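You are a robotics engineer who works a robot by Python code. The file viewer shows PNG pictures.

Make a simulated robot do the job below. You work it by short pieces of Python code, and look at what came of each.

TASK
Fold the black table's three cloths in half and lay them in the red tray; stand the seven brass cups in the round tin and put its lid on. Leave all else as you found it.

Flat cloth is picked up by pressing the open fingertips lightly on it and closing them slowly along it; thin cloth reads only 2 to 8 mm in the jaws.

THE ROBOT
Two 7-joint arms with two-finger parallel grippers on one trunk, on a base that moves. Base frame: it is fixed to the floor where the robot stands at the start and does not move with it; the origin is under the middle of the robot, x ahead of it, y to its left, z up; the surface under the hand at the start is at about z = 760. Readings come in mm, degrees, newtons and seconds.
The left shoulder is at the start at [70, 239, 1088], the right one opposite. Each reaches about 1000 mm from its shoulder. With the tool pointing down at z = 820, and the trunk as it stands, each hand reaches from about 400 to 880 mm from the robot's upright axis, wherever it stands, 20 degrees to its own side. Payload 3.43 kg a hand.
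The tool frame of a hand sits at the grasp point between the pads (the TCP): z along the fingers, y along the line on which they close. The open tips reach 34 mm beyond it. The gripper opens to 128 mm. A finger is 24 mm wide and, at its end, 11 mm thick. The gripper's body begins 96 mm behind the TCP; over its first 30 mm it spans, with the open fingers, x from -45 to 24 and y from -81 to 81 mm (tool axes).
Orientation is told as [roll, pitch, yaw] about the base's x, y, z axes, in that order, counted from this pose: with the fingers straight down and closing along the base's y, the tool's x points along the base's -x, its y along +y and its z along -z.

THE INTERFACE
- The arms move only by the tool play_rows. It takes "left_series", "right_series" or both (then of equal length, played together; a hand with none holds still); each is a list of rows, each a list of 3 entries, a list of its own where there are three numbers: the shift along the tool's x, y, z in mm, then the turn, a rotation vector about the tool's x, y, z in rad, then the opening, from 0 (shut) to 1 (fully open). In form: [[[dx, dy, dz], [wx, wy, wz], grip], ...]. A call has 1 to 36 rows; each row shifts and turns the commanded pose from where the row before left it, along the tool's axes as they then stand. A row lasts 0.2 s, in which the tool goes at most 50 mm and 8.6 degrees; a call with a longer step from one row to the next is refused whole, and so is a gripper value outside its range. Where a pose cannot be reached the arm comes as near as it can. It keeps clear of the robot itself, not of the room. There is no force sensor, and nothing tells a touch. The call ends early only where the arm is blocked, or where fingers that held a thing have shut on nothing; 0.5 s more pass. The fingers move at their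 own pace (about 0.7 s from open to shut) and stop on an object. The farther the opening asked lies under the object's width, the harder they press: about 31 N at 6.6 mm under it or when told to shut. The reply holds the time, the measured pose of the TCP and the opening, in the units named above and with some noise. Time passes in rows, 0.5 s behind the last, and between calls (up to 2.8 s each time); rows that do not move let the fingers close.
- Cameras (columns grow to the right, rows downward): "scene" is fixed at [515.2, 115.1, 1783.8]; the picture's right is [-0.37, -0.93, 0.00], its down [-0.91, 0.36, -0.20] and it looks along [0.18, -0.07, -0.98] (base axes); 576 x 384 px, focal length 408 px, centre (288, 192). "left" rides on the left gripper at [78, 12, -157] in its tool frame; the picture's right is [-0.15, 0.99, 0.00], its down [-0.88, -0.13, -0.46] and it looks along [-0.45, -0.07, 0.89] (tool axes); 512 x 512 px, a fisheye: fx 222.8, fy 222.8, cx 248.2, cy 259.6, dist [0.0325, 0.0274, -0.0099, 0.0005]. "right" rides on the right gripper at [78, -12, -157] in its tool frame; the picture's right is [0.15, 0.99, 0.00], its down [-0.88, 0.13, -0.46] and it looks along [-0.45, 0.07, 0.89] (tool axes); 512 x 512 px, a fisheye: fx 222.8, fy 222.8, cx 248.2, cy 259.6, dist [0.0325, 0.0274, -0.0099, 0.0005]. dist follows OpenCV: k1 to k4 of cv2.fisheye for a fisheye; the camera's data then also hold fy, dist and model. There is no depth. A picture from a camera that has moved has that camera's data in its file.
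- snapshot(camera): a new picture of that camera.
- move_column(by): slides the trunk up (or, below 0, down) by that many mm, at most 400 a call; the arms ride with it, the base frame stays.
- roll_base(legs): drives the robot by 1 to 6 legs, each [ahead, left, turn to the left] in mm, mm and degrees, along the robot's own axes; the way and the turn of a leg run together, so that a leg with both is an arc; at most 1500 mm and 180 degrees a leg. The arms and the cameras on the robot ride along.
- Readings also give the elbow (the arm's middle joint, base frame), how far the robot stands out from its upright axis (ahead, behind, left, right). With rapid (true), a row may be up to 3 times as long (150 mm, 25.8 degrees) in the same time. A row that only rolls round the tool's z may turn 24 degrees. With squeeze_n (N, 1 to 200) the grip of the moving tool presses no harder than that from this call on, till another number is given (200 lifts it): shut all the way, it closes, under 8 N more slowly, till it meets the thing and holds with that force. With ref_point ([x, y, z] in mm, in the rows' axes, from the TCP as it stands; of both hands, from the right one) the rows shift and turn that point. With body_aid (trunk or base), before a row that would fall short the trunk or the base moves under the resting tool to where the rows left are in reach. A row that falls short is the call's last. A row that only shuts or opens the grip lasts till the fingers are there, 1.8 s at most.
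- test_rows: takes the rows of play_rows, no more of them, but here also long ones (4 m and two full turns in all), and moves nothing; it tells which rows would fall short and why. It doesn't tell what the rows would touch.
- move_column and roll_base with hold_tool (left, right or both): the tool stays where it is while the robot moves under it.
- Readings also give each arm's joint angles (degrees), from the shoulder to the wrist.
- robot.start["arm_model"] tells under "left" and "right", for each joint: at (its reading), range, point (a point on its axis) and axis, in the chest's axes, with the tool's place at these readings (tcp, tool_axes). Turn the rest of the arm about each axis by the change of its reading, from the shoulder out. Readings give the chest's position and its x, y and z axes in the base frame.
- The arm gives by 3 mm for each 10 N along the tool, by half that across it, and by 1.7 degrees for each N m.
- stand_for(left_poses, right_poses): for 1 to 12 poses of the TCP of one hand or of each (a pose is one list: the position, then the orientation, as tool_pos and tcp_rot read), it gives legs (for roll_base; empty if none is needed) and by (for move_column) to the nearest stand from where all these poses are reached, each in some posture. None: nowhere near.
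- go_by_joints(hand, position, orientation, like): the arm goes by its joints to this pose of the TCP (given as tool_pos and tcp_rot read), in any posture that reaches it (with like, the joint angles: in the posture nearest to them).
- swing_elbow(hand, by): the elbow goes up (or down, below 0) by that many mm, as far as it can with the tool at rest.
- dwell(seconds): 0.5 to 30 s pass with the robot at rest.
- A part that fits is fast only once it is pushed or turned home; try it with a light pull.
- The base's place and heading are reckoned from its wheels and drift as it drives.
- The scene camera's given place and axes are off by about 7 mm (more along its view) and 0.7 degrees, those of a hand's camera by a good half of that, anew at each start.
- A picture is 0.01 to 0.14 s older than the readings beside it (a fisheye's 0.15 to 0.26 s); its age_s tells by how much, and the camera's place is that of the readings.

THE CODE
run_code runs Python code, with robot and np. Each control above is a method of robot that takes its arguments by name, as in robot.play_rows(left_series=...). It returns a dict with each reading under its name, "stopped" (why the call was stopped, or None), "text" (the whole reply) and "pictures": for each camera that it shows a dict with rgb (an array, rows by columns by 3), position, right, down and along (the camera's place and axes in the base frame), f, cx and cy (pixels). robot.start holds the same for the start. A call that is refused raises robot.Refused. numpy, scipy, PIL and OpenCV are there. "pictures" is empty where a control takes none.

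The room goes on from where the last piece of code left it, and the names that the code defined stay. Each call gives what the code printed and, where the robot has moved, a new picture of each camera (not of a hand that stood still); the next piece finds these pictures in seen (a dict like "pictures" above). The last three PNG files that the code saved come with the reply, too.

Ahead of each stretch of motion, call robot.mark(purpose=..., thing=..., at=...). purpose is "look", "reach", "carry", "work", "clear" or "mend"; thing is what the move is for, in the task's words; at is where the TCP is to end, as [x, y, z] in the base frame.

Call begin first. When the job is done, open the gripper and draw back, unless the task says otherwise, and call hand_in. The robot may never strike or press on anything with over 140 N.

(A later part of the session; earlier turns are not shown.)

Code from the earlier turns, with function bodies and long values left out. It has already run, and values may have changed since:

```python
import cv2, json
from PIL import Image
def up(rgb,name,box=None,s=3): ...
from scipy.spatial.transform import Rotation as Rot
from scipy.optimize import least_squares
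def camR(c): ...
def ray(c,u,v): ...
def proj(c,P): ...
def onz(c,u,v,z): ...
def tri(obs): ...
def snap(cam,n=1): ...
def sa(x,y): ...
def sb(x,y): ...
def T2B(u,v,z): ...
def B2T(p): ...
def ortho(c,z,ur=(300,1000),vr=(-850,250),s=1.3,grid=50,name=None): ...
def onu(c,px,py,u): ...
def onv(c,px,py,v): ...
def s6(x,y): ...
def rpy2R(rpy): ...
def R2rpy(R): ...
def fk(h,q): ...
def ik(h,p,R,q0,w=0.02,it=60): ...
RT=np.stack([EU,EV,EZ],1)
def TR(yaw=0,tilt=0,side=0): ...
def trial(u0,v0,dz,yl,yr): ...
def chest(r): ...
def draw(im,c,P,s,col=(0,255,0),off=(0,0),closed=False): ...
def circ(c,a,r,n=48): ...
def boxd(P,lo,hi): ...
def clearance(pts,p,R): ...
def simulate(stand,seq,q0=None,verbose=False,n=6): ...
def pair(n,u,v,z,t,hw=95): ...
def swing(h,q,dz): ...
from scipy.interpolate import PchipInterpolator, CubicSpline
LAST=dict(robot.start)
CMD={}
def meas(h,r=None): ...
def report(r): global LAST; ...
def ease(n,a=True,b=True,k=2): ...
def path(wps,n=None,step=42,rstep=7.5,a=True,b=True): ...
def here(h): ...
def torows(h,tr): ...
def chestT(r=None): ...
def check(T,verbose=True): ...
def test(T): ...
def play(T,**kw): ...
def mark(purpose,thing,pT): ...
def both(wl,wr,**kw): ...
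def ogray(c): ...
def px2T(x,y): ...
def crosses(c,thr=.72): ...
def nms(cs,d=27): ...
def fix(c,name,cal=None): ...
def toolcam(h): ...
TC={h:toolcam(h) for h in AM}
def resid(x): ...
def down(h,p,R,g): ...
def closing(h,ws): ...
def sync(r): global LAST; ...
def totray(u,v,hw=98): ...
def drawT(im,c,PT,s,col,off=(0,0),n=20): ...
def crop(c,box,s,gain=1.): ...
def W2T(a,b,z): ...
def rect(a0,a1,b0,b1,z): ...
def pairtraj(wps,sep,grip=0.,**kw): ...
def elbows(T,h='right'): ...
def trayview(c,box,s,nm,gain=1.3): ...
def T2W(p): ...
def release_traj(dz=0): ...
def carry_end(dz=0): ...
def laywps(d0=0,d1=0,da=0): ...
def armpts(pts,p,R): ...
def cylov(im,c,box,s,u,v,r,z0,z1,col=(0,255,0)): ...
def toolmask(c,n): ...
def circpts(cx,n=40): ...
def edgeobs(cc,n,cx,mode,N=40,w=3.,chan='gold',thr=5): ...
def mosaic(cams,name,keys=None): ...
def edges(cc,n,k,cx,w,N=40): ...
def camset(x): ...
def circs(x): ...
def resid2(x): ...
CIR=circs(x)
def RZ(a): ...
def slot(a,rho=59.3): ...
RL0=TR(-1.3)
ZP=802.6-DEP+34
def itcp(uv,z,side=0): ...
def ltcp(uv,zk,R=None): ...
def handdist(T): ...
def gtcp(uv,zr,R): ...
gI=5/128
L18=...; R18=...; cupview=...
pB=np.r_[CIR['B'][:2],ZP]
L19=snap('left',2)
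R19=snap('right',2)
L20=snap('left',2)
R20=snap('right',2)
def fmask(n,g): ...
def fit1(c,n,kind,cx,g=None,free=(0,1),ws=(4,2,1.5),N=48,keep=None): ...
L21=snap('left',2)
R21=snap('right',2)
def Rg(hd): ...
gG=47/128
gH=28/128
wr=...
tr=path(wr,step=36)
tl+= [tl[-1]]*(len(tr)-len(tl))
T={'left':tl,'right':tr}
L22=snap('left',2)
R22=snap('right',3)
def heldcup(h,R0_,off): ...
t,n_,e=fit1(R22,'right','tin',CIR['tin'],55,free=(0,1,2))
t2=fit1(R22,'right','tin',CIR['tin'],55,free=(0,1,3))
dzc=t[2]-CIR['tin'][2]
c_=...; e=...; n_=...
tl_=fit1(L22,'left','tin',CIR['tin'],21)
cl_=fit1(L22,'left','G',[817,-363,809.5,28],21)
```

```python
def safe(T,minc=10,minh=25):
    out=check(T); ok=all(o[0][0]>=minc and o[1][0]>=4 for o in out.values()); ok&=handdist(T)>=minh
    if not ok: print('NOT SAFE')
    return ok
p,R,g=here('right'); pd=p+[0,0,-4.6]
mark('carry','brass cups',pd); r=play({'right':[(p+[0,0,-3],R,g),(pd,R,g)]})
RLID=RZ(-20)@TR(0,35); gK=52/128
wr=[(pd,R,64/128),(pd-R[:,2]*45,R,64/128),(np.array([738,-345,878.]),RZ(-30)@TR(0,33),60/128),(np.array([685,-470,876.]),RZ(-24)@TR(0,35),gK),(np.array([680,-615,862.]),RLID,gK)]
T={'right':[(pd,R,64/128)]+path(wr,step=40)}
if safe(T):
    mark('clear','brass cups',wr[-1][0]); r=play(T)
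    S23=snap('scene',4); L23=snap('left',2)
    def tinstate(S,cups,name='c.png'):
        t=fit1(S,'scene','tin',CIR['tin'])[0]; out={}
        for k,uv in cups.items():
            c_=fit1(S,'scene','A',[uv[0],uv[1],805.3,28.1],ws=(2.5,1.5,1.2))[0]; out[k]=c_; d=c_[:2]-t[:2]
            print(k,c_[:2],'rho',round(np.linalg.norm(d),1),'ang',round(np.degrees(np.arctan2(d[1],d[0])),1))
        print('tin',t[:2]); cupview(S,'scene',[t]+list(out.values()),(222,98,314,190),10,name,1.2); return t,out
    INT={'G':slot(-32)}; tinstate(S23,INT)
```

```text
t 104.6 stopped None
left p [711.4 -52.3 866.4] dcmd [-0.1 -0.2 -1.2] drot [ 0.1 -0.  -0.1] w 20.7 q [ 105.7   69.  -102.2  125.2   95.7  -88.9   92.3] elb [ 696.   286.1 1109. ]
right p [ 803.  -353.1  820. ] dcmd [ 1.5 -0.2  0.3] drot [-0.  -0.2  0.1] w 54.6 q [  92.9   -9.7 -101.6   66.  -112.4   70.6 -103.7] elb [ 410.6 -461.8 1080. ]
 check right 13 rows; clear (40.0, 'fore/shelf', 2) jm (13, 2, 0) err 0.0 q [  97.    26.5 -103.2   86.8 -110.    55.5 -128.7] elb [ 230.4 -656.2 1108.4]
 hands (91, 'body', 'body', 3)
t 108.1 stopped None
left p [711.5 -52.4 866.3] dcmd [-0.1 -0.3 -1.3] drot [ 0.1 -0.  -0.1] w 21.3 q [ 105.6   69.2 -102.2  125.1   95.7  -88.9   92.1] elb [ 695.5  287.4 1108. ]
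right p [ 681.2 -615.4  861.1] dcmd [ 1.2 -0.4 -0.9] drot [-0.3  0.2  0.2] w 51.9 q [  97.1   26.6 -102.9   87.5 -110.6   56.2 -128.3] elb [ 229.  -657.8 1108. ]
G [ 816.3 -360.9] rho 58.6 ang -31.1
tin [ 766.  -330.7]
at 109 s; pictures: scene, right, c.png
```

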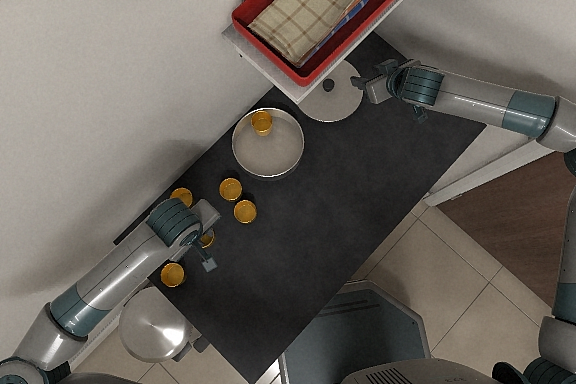

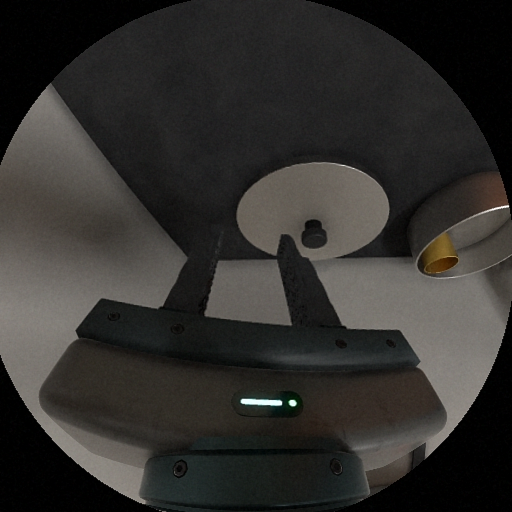

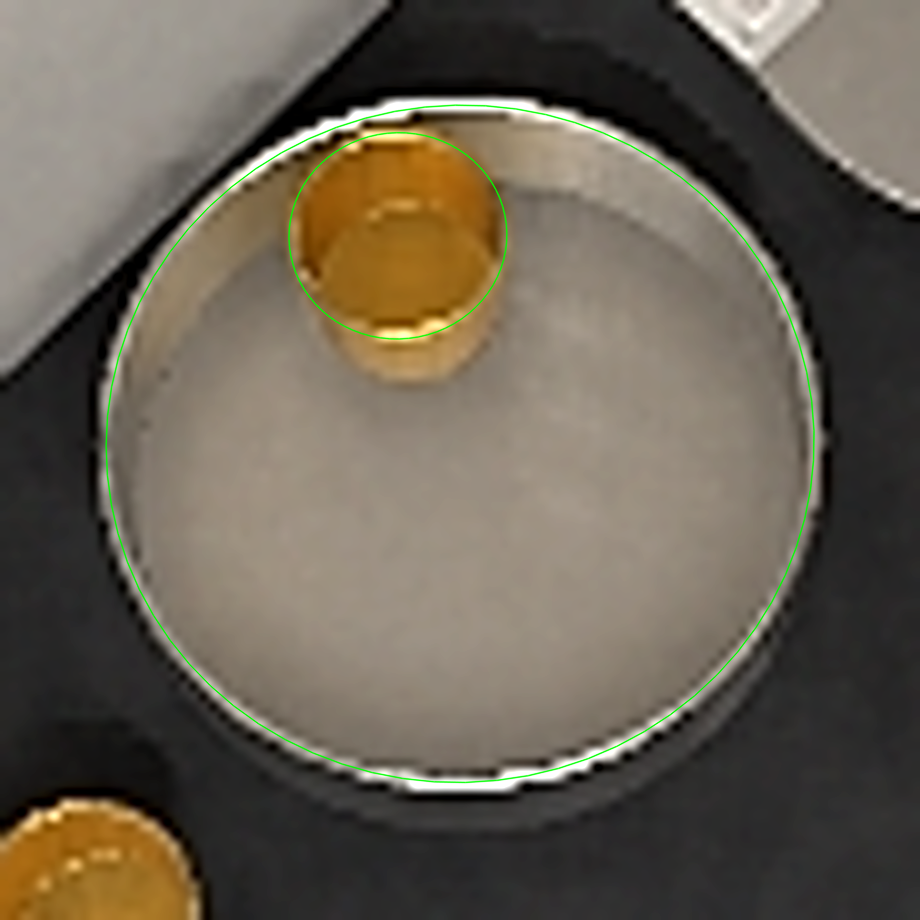

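```python
ims=[crop(c,(205,195,295,295),7,1.5) for c in (L20,L22,L23)]
Image.fromarray(np.hstack(ims)).save('a.png')
for c in (L22,L23): print(fit1(c,'left','B',np.r_[meas('left')[0]+[1.7,0,-6.3],28.1],21,free=(0,1,2))[0]-np.r_[meas('left')[0],0])
```

```text
[ 1.7  0.1 -6.2 28.1]
[ 1.2  0.  -5.7 28.1]
at 109 s; pictures: a.png
```

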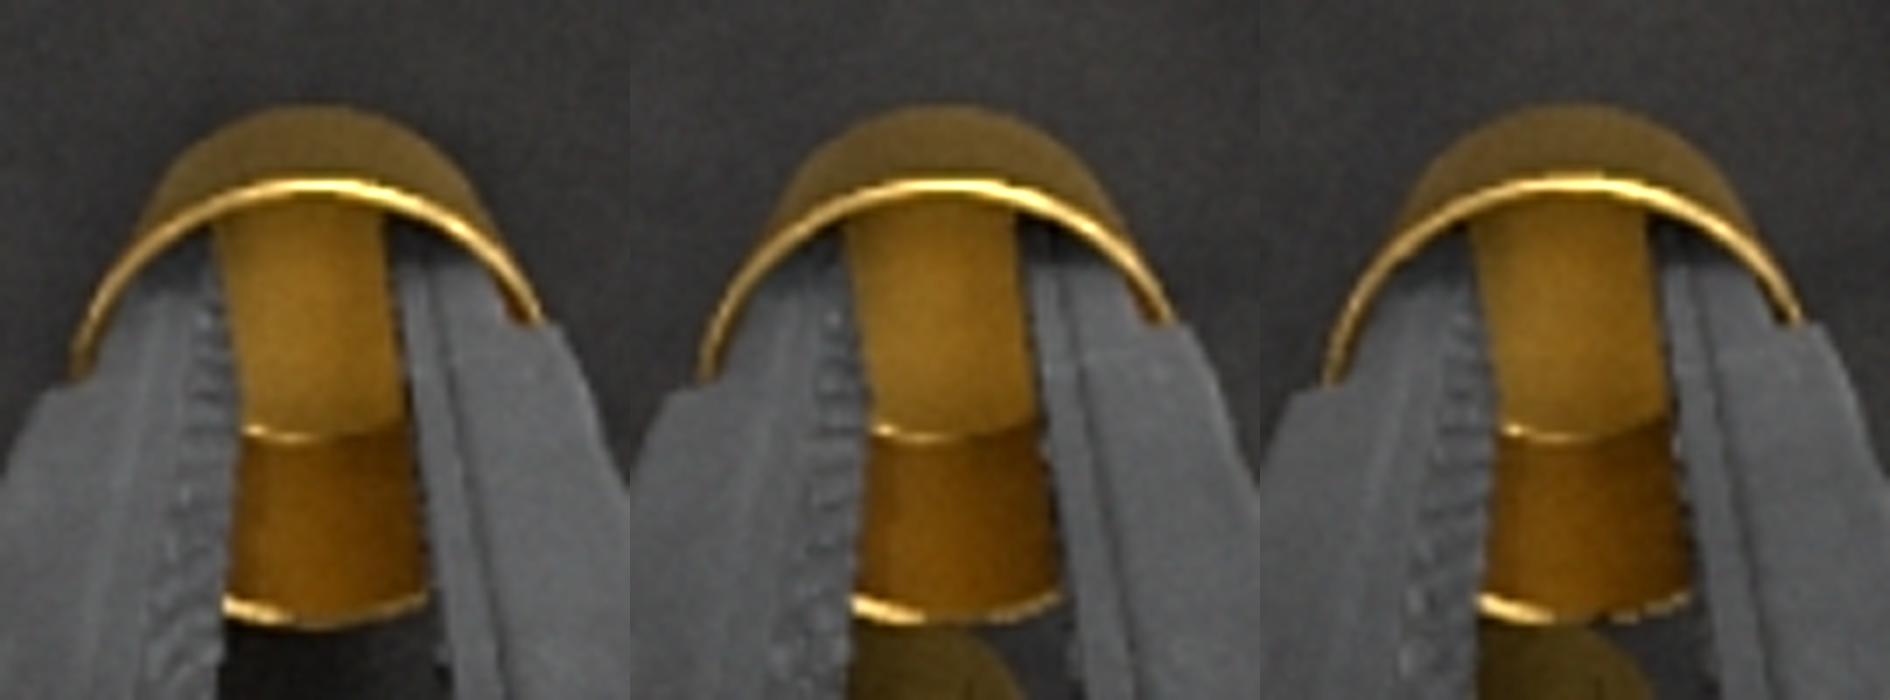

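```python
CO=np.array([1.3,0.])   # held cup's centre minus TCP
ZH=817.5
def Wp(u,v,z,g=None): return (np.array([u-CO[0],v-CO[1],z]),RL0,gH if g is None else g)
def slowpath(fast,slow,s1=40,s2=20):
    """one smooth path, slower over its last waypoints"""
    W=fast+slow; P=np.array([w[0] for w in W]); d=np.maximum(np.linalg.norm(np.diff(P,axis=0),axis=1),1.); s=np.r_[0,np.cumsum(d)]
    rv=np.array([Rot.from_matrix(w[1]@W[0][1].T).as_rotvec() for w in W]); G=np.array([w[2] for w in W])
    f=PchipInterpolator(s,np.c_[P,rv,G]); ss=np.linspace(0,s[-1],600); X=f(ss); dl=np.linalg.norm(np.diff(X[:,:3],axis=0),axis=1)
    sb_=s[len(fast)]; sp=np.interp(ss[1:],[sb_-60,sb_],[s1,s2]); dr=np.degrees(np.linalg.norm(np.diff(X[:,3:6],axis=0),axis=1))
    L=np.r_[0,np.cumsum(np.maximum(dl/sp,dr/6.5)+1e-7)]; n=int(np.ceil(L[-1]+2)); Y=f(np.interp(ease(n)*L[-1],L,ss))
    return [(y[:3],Rot.from_rotvec(y[3:6]).as_matrix()@W[0][1],float(y[6])) for y in Y]
tg=slot(-90.5,56.5)
T={'left':slowpath([here('left'),Wp(748,-190,871)],[Wp(763,-262,869),Wp(764,-283,858),Wp(760,-303,837),Wp(753,-340,820),Wp(756,-374,ZH),Wp(tg[0]-1,tg[1],ZH)])}
if safe(T):
    mark('carry','brass cups',T['left'][-1][0]); r=play(T)
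    def lookheld(known,name='a.png'):
        c=snap('left',3); p=meas('left')[0]; t,n1,e1=fit1(c,'left','tin',CIR['tin'],21); h,n2,e2=fit1(c,'left','A',np.r_[p+[1.3,0,-6.2],28.1],21)
        d=h[:2]-t[:2]; print('tin',t[:2],n1,e1,'held',h[:3],n2,e2,'off',h[:2]-p[:2],'rho',round(np.linalg.norm(d),1),'ang',round(np.degrees(np.arctan2(d[1],d[0])),1)); cs=[t,h]
        for k,uv in known.items():
            c_,n3,e3=fit1(c,'left','A',[uv[0],uv[1],806.2,28.1],21,ws=(3,2,1.5))
            if c_ is not None: d=c_[:2]-t[:2]; print(' ',k,c_[:2],n3,e3,'rho',round(np.linalg.norm(d),1),'ang',round(np.degrees(np.arctan2(d[1],d[0])),1),'dist to held',round(np.linalg.norm(c_[:2]-h[:2]),1)); cs.append(c_)
        cupview(c,'left',cs,(90,90,420,340),4,name); return t,h
    t,h=lookheld(INT)
```

```text
check left 16 rows; clear (19.0, 'fore/shelf', 14) jm (21, 4, 0) err 0.0 q [  94.8   22.6 -101.2   73.3   97.   -82.4   86.7] elb [ 719.3  -54.2 1093.8]
 hands (81, 'body', 'body', 15)
t 113.6 stopped None
left p [ 762.8 -388.   817.5] dcmd [-0.5 -0.8  0. ] drot [ 0.1  0.1 -0.1] w 21.6 q [  95.    23.1 -100.7   74.6   96.6  -82.8   87.5] elb [ 719.4  -51.6 1096. ]
right p [ 680.7 -615.9  861. ] dcmd [ 0.7 -0.9 -1. ] drot [-0.3  0.1  0.1] w 51.9 q [  97.2   26.6 -102.9   87.8 -110.8   56.3 -128. ] elb [ 228.6 -658.7 1109. ]
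tin [ 765.3 -332.5] 53 0.26 held [ 764.  -388.4  811.3] 12 0.15 off [ 1.2 -0.4] rho 55.9 ang -91.3
  G [ 816.6 -362.7] 15 0.15 rho 59.5 ang -30.4 dist to held 58.6
at 114 s; pictures: scene, left, a.png
```

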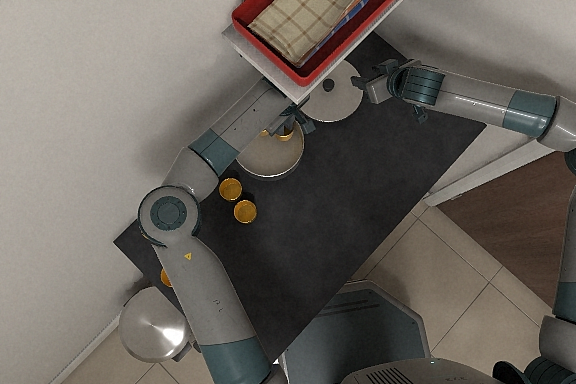

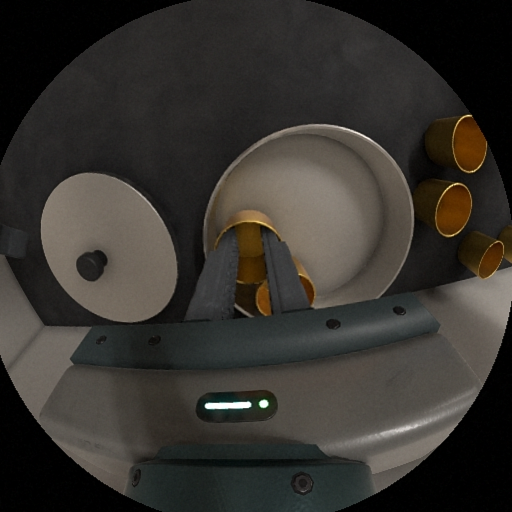

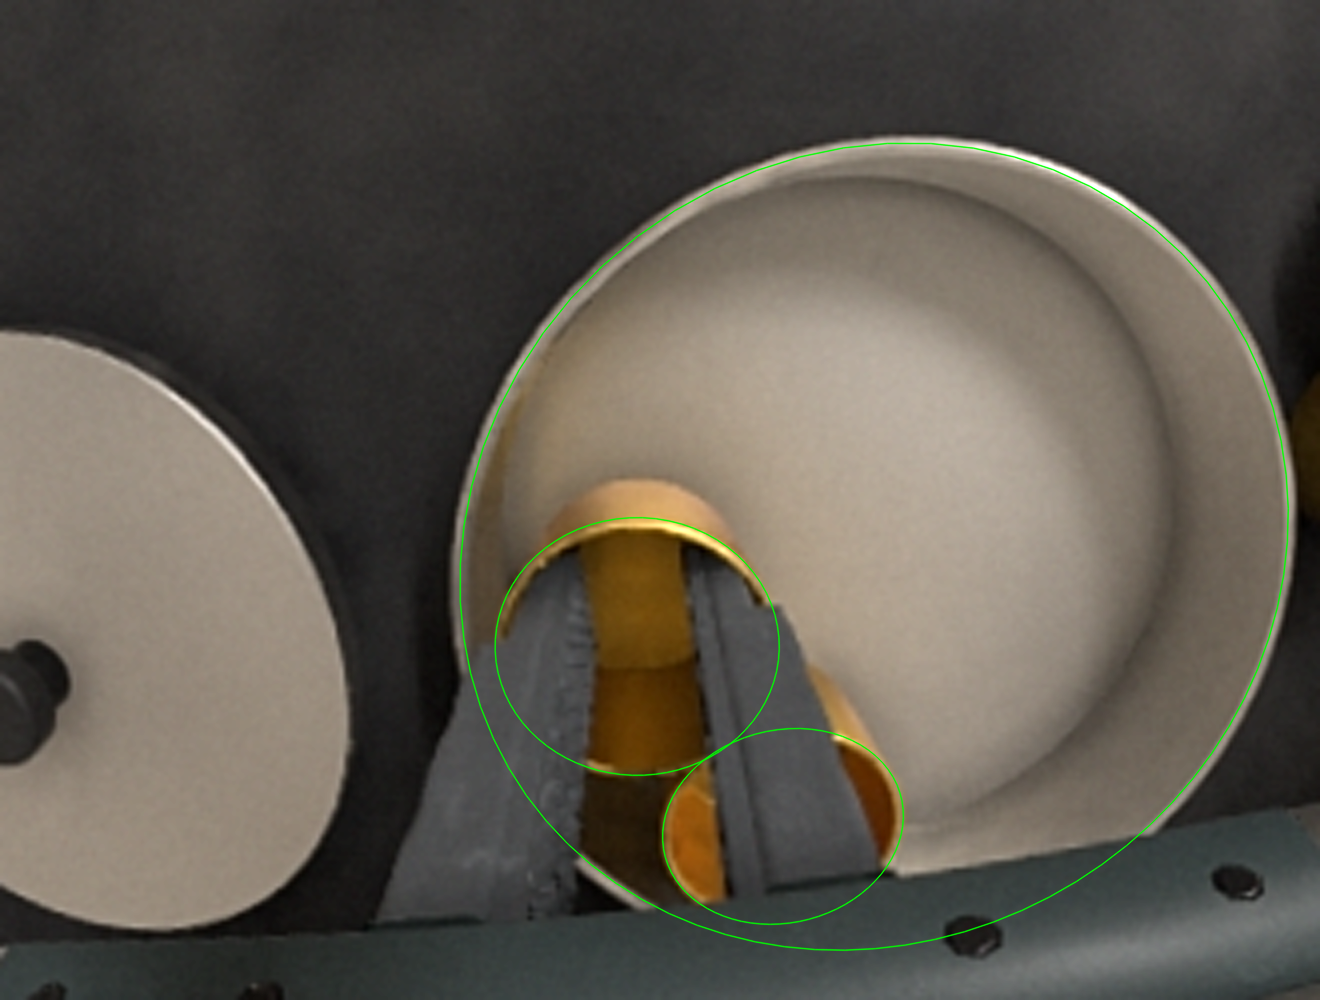

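```python
ZD=812.3
def setdown(target,h):
    p,R,g=here('left'); d=np.array(target)-h[:2]; q=np.r_[p[:2]+d,p[2]]; e=np.r_[q[:2],ZD+(p[2]-meas('left')[0][2])*.5]
    return [(p+(q-p)*.7-[0,0,.7],R,g),(q*.4+e*.6,R,g),(e,R,g)]
def tipw(u,v,z,side):
    R=TR(-1.3,0,-side); return (np.array([u,v,z])-R[:,2]*34,R,gI)
def exit_to(k,side):
    p,R,g=here('left'); u,v=p[:2]; c=CIR[k][:2]+[-.3,-.3]; z0=p[2]-34
    W=[(p,R,gI),tipw(u,v+.5,z0+18,side*.5),tipw(u+(760-u)*.05,v+side*.3,816,side)]
    if v<-310: W.append(tipw(u+(c[0]-u)*.2,v+65,832,side*.85))
    m=np.array([u,v])*.3+c*.7
    W+=[tipw(m[0],m[1],840,side*.2),tipw(c[0],c[1]-2,822,0),tipw(c[0],c[1],ZP-34,0)]
    return [(p,R,gI)]+path(W,step=36,rstep=6)
def place_and_next(target,h,k,side,thing='brass cups'):
    T={'left':setdown(target,h)}; mark('carry',thing,T['left'][-1][0]); r=play(T)
    if r['stopped']: return False
    T={'left':exit_to(k,side)}
    if not safe(T): return False
    mark('reach',thing,T['left'][-1][0]); r=play(T); return not r['stopped']
def lookdip(k):
    c=snap('left',2); z=fit1(c,'left',k,CIR[k],5); print('dip',k,z[0][:2]-meas('left')[0][:2],z[1:]); return z[0][:2]-meas('left')[0][:2]
if place_and_next([767.1,-392.5],h,'F',16):
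    INT['B']=slot(-88.3,60); lookdip('F'); S=snap('scene',4); tinstate(S,INT)
```

```text
t 116.2 stopped None
left p [ 766.2 -392.1  812.6] dcmd [-0.2 -0.8  0.3] drot [ 0.1 -0.  -0.2] w 21.6 q [  94.4   22.4 -100.7   73.1   96.4  -82.5   86.7] elb [ 718.6  -55.6 1092. ]
right p [ 680.5 -616.1  861.2] dcmd [ 0.5 -1.1 -0.8] drot [-0.3  0.1  0.1] w 51.9 q [  97.2   26.6 -102.9   87.8 -110.8   56.3 -128. ] elb [ 228.6 -658.7 1109. ]
 check left 14 rows; clear (10.0, 'fore/shelf', 3) jm (24, 4, 11) err 0.0 q [  97.7   52.9 -103.5  119.5   90.4  -81.2  103. ] elb [ 737.3  168.2 1096.6]
 hands (81, 'body', 'body', 0)
t 120.8 stopped None
left p [ 686.8 -162.5  808.4] dcmd [ 0.2 -0.2 -1.2] drot [-0.3  0.   0. ] w 5.4 q [  98.2   53.1 -104.   120.3   90.2  -80.7  103.6] elb [ 736.4  170.6 1099. ]
right p [ 681.  -615.6  861.2] dcmd [ 1.  -0.6 -0.8] drot [-0.3  0.2  0.2] w 51.9 q [  97.5   26.5 -103.4   87.6 -110.5   55.9 -128. ] elb [ 229.  -657.8 1111. ]
dip F [-0.2 -1.6] (25, 0.16)
G [ 816.7 -362.6] rho 58.7 ang -30.7
B [ 765.5 -388.9] rho 56.4 ang -90.8
tin [ 766.3 -332.6]
at 121 s; pictures: scene, left, c.png
```

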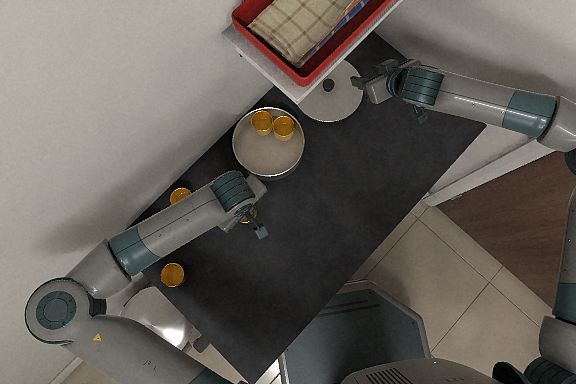

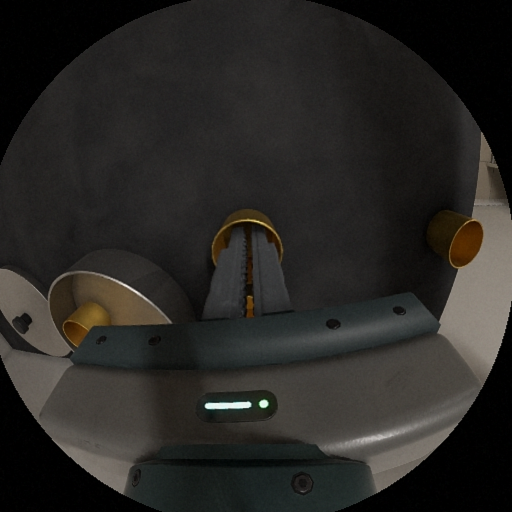

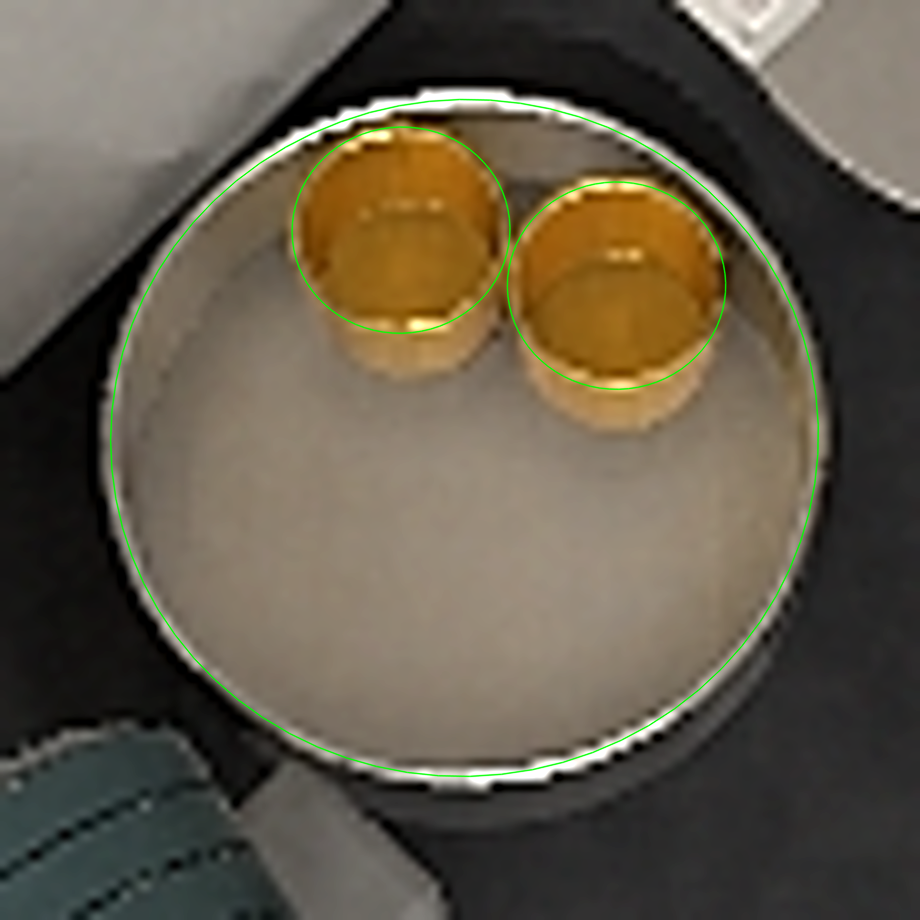

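```python
R24=snap('right',4); L24=snap('left',4); S24=snap('scene',8)
for nm,c,n,g in (('R',R24,'right',52),('L',L24,'left',5),('S',S24,'scene',None)):
    t=fit1(c,n,'tin',CIR['tin']+[0,-2,0,.5],g)[0]; cs=[t]; print(nm,'tin',t)
    for k,uv in (('G',[816.7,-362.6]),('B',[765.5,-389.5])):
        z=fit1(c,n,'A',[uv[0],uv[1],806,28.],g,ws=(3,2,1.5))
        if z[0] is not None: cs.append(z[0]); print('  ',k,z,'rho',np.linalg.norm(z[0][:2]-t[:2]).round(1))
    if nm=='R': cupview(c,n,cs,(400,170,512,290),10,'a.png',1.8)
    if nm=='L': cupview(c,n,cs,(40,245,160,365),10,'b.png',1.8)
im=crop(R22,(110,40,410,290),5,1.6); cc=fix(R22,'right')
Image.fromarray(im).save('c.png')
```

```text
R tin [ 768.9 -333.9  809.9   90.5]
   G (array([ 817.9, -364.5,  806. ,   28. ]), 41, 0.27) rho 57.7
   B (array([ 767.2, -391.2,  806. ,   28. ]), 43, 0.49) rho 57.3
L tin [ 766.5 -336.7  809.9   90.5]
   B (array([ 766.5, -394.9,  806. ,   28. ]), 11, 0.21) rho 58.3
S tin [ 766.2 -332.6  809.9   90.5]
   G (array([ 816.6, -362.3,  806. ,   28. ]), 42, 0.3) rho 58.6
   B (array([ 765.4, -388.8,  806. ,   28. ]), 43, 0.28) rho 56.3
at 121 s; pictures: a.png, b.png, c.png
```

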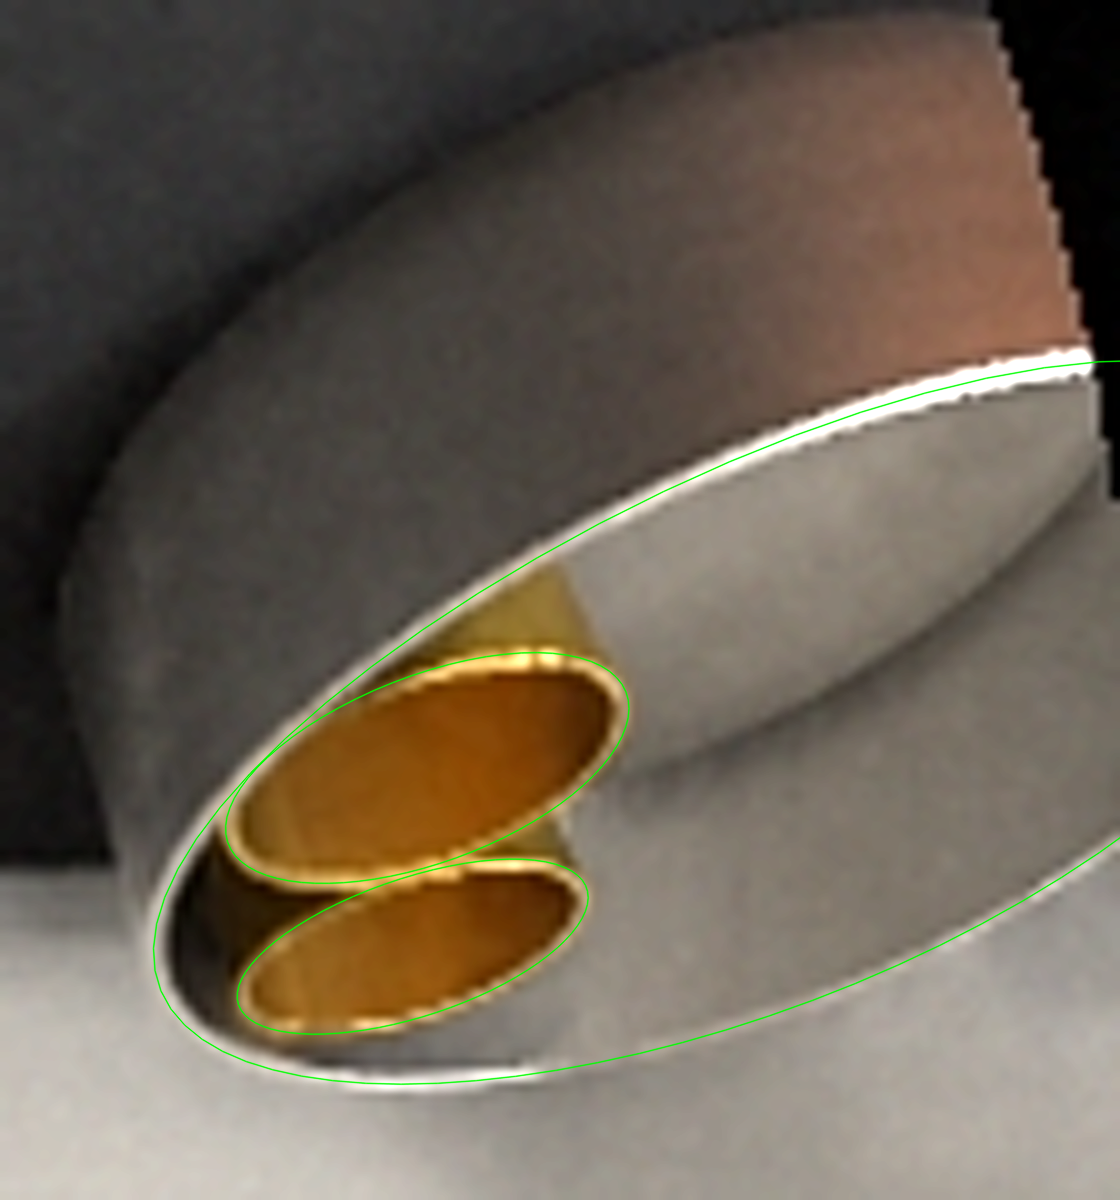

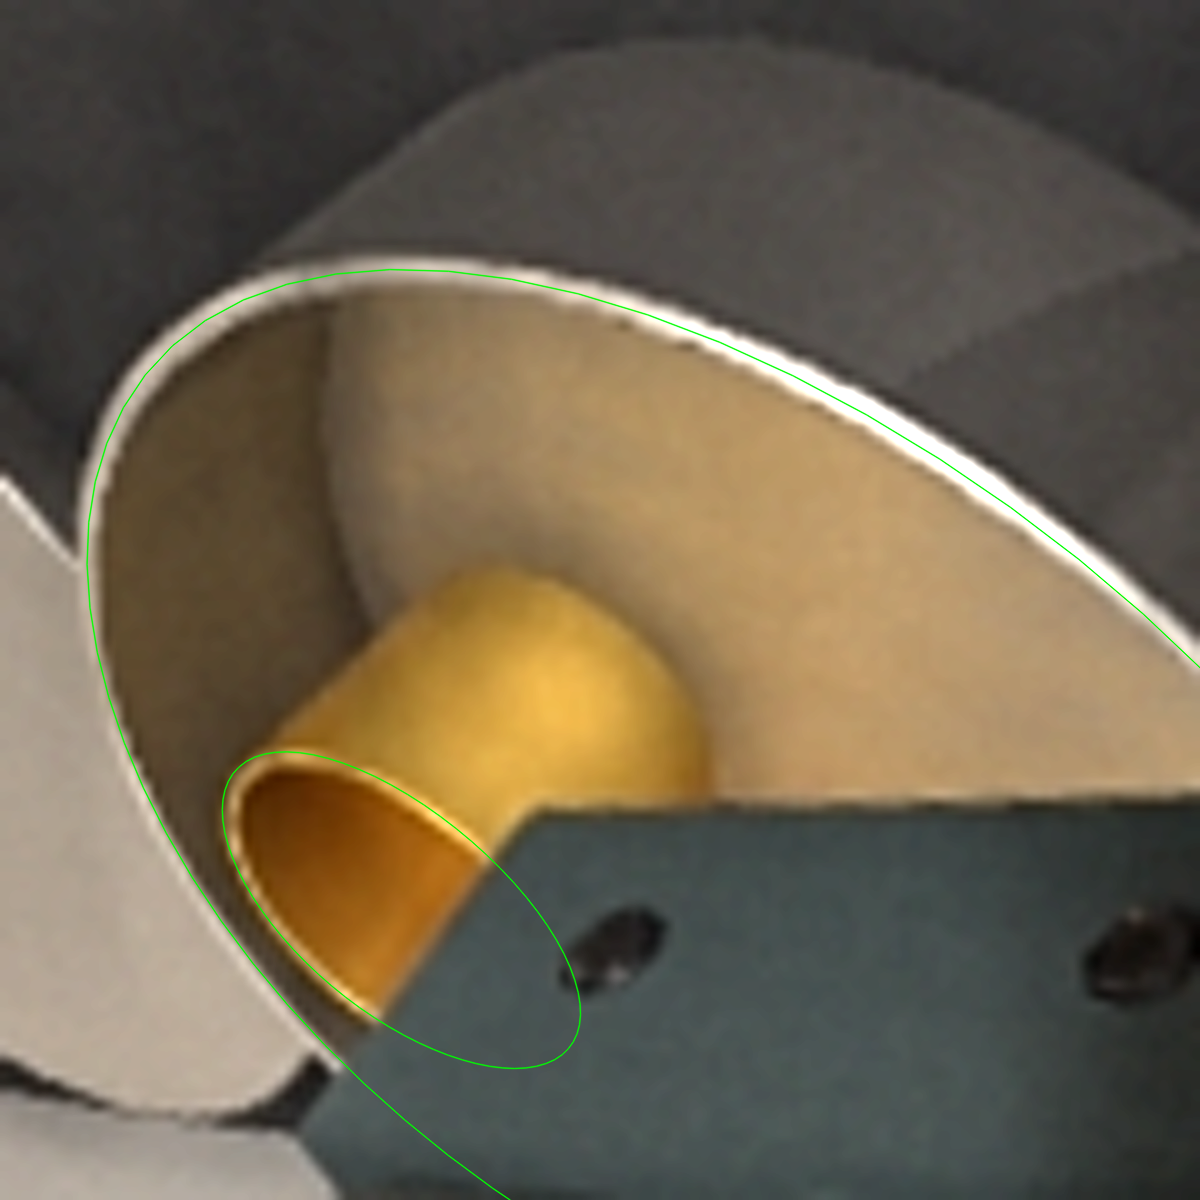

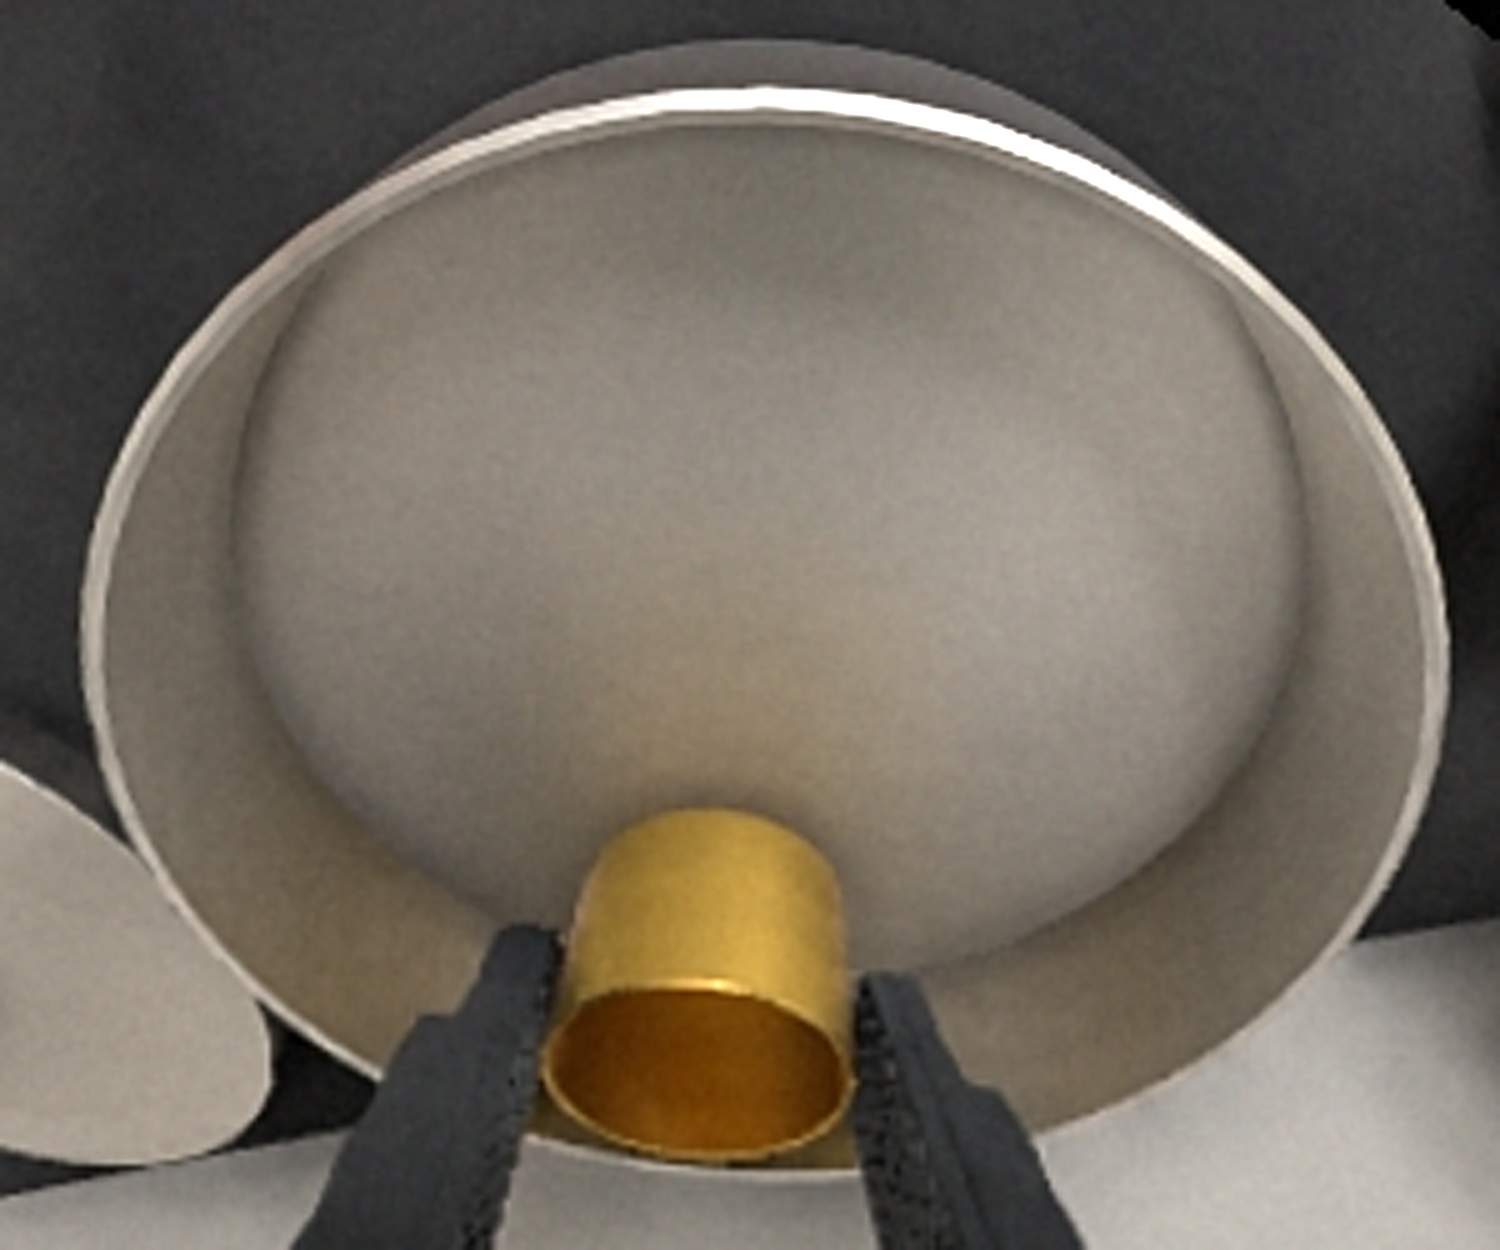

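```python
TIN=np.array([765.5,-334.3]); CIR['tin']=np.r_[766.2,-333.2,809.9,90.5]; INT={'G':slot(-30.7,58.7),'B':slot(-90.8,57)}
def grip_in():
    r=play({'left':closing('left',[28])}); w=r['left_grip_width']; return 18.5<w<24
def lift_wp(): p=CMD['left'][0]; return p
def setdown(target,h):
    p,R,g=here('left'); d=np.array(target)-h[:2]; q=np.r_[p[:2]+d,p[2]]; e=np.r_[q[:2],813.0+(p[2]-meas('left')[0][2])]
    return [(q,R,g),(q*.5+e*.5,R,g),(e,R,g)]
mark('reach','brass cups',CMD['left'][0])
if grip_in():
    p=CMD['left'][0]; tg=slot(-151.5,56.5)
    T={'left':slowpath([here('left'),(p+[0,-1,30],RL0,gH),Wp(712,-205,869)],[Wp(752,-266,869),Wp(752,-288,857),Wp(744,-308,836),Wp(728,-335,820),Wp(tg[0],tg[1],ZH+.5)])}
    if safe(T):
        mark('carry','brass cups',T['left'][-1][0]); r=play(T); t,h=lookheld(INT)
```

```text
t 126.0 stopped None
left p [ 686.9 -162.1  808.5] dcmd [ 0.3  0.2 -1.1] drot [-0.3  0.1  0. ] w 21.6 q [  98.2   53.1 -104.   120.3   90.3  -80.7  103.5] elb [ 736.8  171.5 1098.9]
right p [ 681.  -615.5  861.2] dcmd [ 1.  -0.5 -0.8] drot [-0.3  0.2  0.2] w 51.9 q [  97.5   26.5 -103.4   87.6 -110.5   55.9 -128. ] elb [ 229.  -657.8 1111. ]
 check left 13 rows; clear (20.0, 'fore/shelf', 7) jm (25, 4, 0) err 0.0 q [  95.9   26.5 -101.5   87.1   95.7  -81.5   96.6] elb [ 727.9  -26.4 1100.6]
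 hands (84, 'body', 'body', 12)
t 129.3 stopped None
left p [ 714.6 -361.9  817.2] dcmd [ 0.1 -0.7 -0.8] drot [-0.3  0.1  0.1] w 21.6 q [  96.2   27.  -101.3   88.3   95.7  -81.3   97.4] elb [ 728.7  -22.8 1102. ]
right p [ 680.7 -615.9  861.3] dcmd [ 0.7 -0.9 -0.7] drot [-0.3  0.1  0.1] w 51.9 q [  97.6   26.6 -103.4   87.8 -110.5   56.  -127.9] elb [ 229.  -657.8 1111. ]
tin [ 765.9 -333.9] 45 0.27 held [ 715.2 -361.4  811. ] 14 0.16 off [0.6 0.5] rho 57.7 ang -151.5
at 130 s; pictures: scene, left, a.png
```

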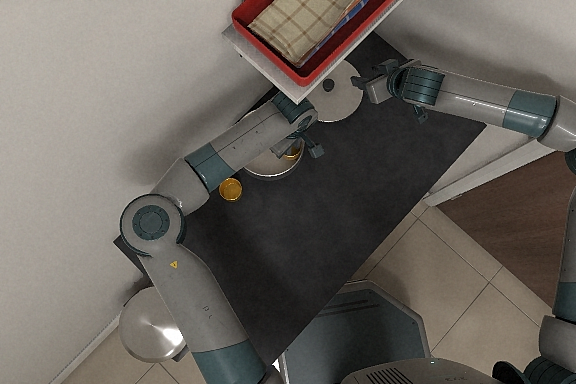

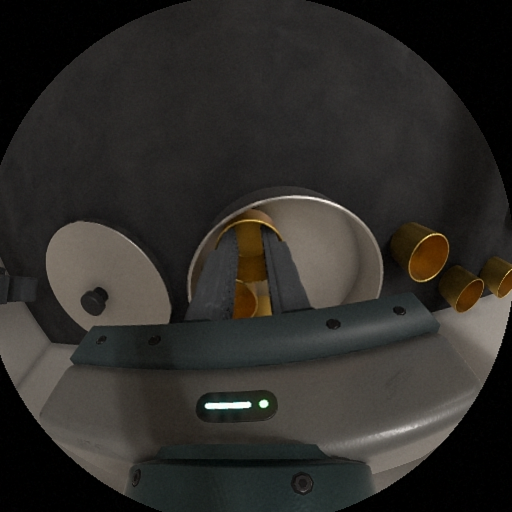

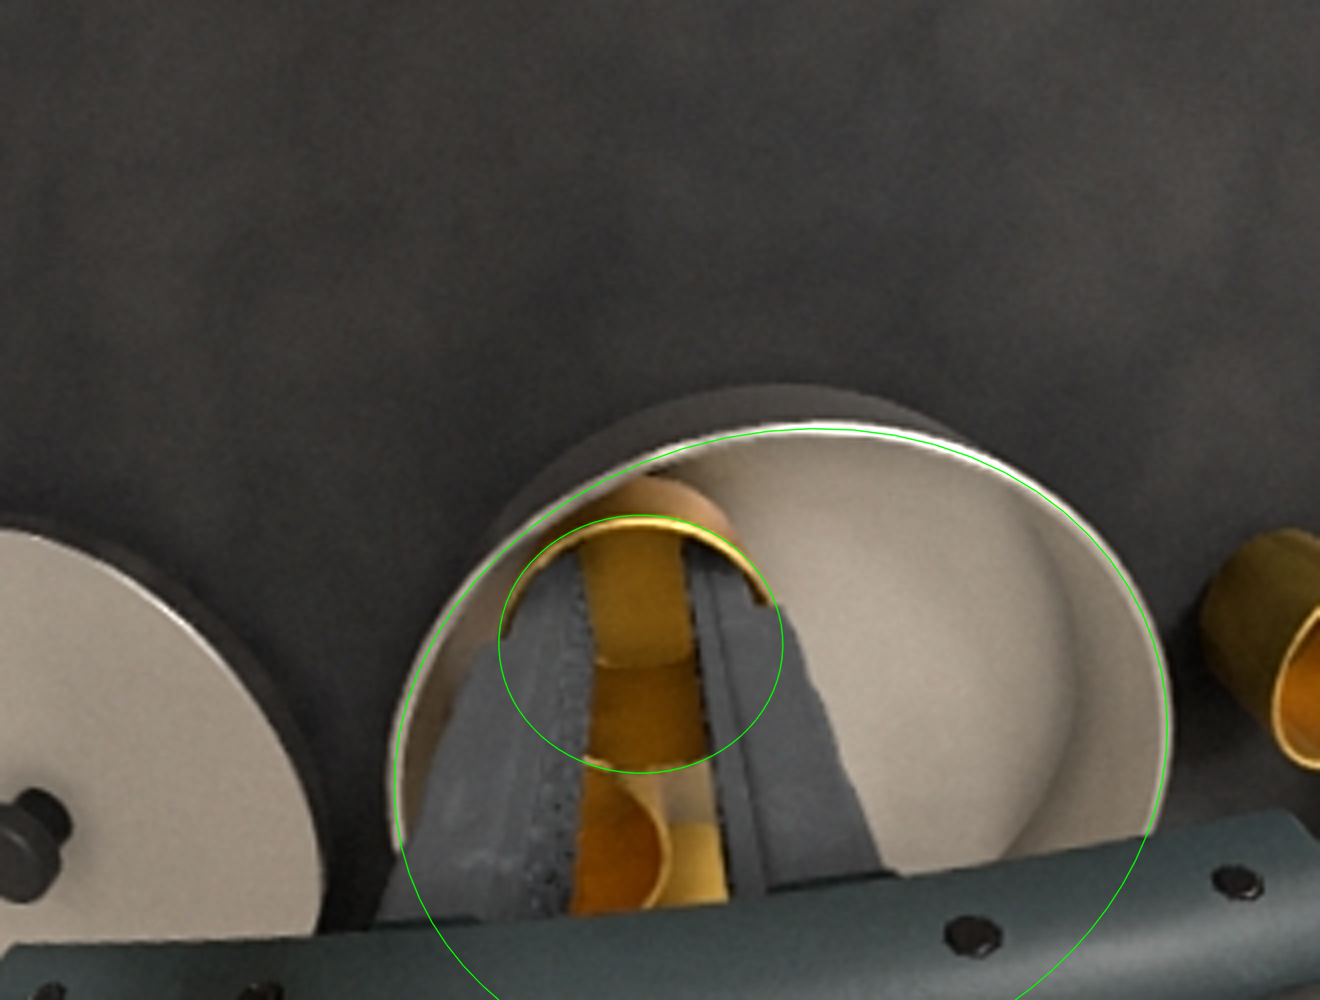

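```python
def pol(t,a,rho): return t[:2]+rho*np.array([np.cos(np.radians(a)),np.sin(np.radians(a))])
if place_and_next(pol(t,-149.3,58.8),h,'E',15):
    INT['F']=slot(-149.3,58.8); lookdip('E'); S=snap('scene',4); tinstate(S,INT)
```

```text
t 131.3 stopped None
left p [ 715.2 -364.2  813.1] dcmd [ 0.5 -0.5 -0.7] drot [-0.3  0.1  0. ] w 21.9 q [  95.8   26.7 -101.4   87.8   95.4  -81.1   97.2] elb [ 727.4  -25.5 1099. ]
right p [ 680.7 -615.9  861.1] dcmd [ 0.7 -0.9 -0.9] drot [-0.3  0.1  0.1] w 51.9 q [  97.6   26.6 -103.4   87.8 -110.5   56.  -127.9] elb [ 229.  -657.8 1111. ]
 check left 12 rows; clear (16.0, 'fore/shelf', 2) jm (30, 6, 8) err 0.0 q [  97.4   51.2 -103.4  107.    92.2  -81.3   92.1] elb [ 739.6  155.9 1095.5]
 hands (82, 'body', 'body', 0)
t 134.8 stopped None
left p [ 753.2 -184.1  839.2] dcmd [ 0.7 -5.6 29.6] drot [-0.3 -0.3  0.1] w 4.8 q [  99.3   50.9 -102.   106.6   94.   -83.3   91.8] elb [ 738.   155.5 1109. ]
right p [ 678.  -616.4  861.5] dcmd [-2.  -1.4 -0.5] drot [-0.3 -0.   0.1] w 51.9 q [  97.1   26.3 -103.5   87.  -110.5   55.6 -128.3] elb [ 230.3 -657.3 1109. ]
dip E [-0.8  5.1] (25, 0.08)
G [ 816.6 -362.5] rho 58.8 ang -30.7
B [ 765.7 -388.9] rho 56.4 ang -90.4
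F [ 711.1 -364.3] rho 63.5 ang -149.9
tin [ 766.1 -332.5]
at 135 s; pictures: scene, left, c.png
```

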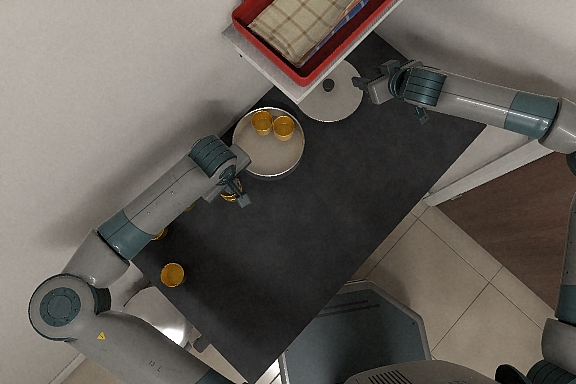

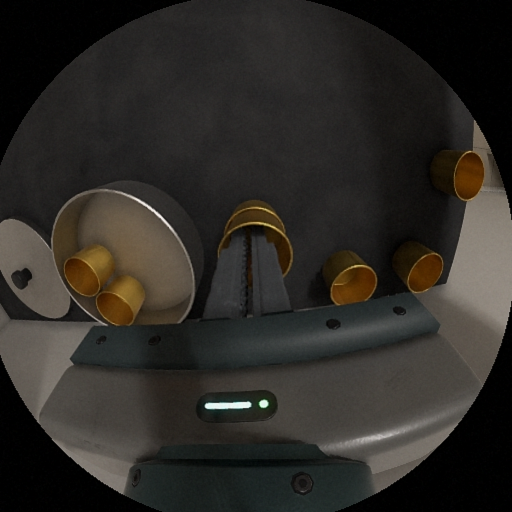

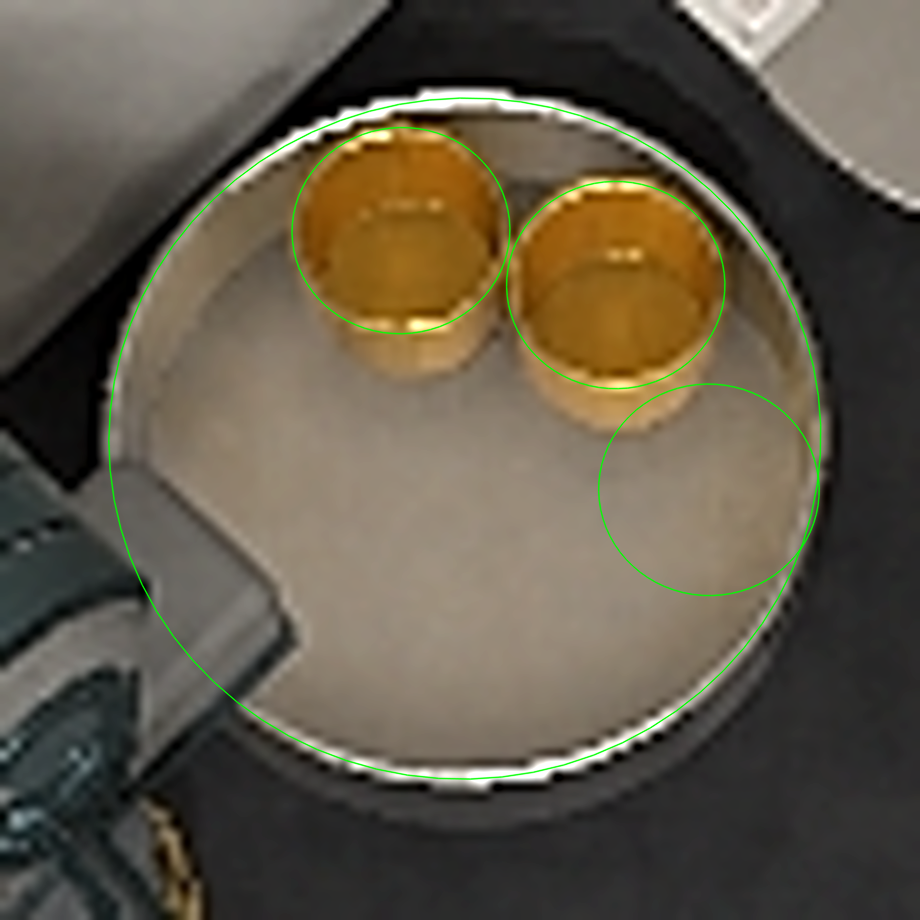

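```python
Lbad=dict(seen['left'])
pm,Rm=meas('left'); p,R,g=here('left')
mark('mend','brass cups',pm+[0,0,1.5])
r=play({'left':[(p+(pm-p)*.6,R,g),(pm+[-.3,.3,1.5],R,g)]})
L25=snap('left',3); R25=snap('right',2); S25=snap('scene',3)
Image.fromarray(np.hstack([crop(Lbad,(195,185,315,305),7,1.6),crop(L25,(195,185,315,305),7,1.6)])).save('a.png')
up(S25['rgb'],'b.png',(190,150,280,240),9)
print(proj(fix(R25,'right'),T2B(753,-178,800)))
```

```text
t 135.8 stopped None
left p [ 753.4 -183.4  839.8] dcmd [ 0.4  0.4 -0.9] drot [0.  0.1 0.2] w 5.4 q [  99.6   50.9 -101.5  107.2   94.4  -84.2   92.5] elb [ 738.   155.5 1109. ]
right p [ 681.4 -615.1  861.8] dcmd [ 1.4 -0.1 -0.2] drot [-0.3  0.1  0.2] w 51.9 q [  97.5   26.5 -103.4   87.7 -110.5   55.9 -127.9] elb [ 229.  -657.8 1111. ]
[544.5 236.8]
at 136 s; pictures: scene, a.png, b.png
```

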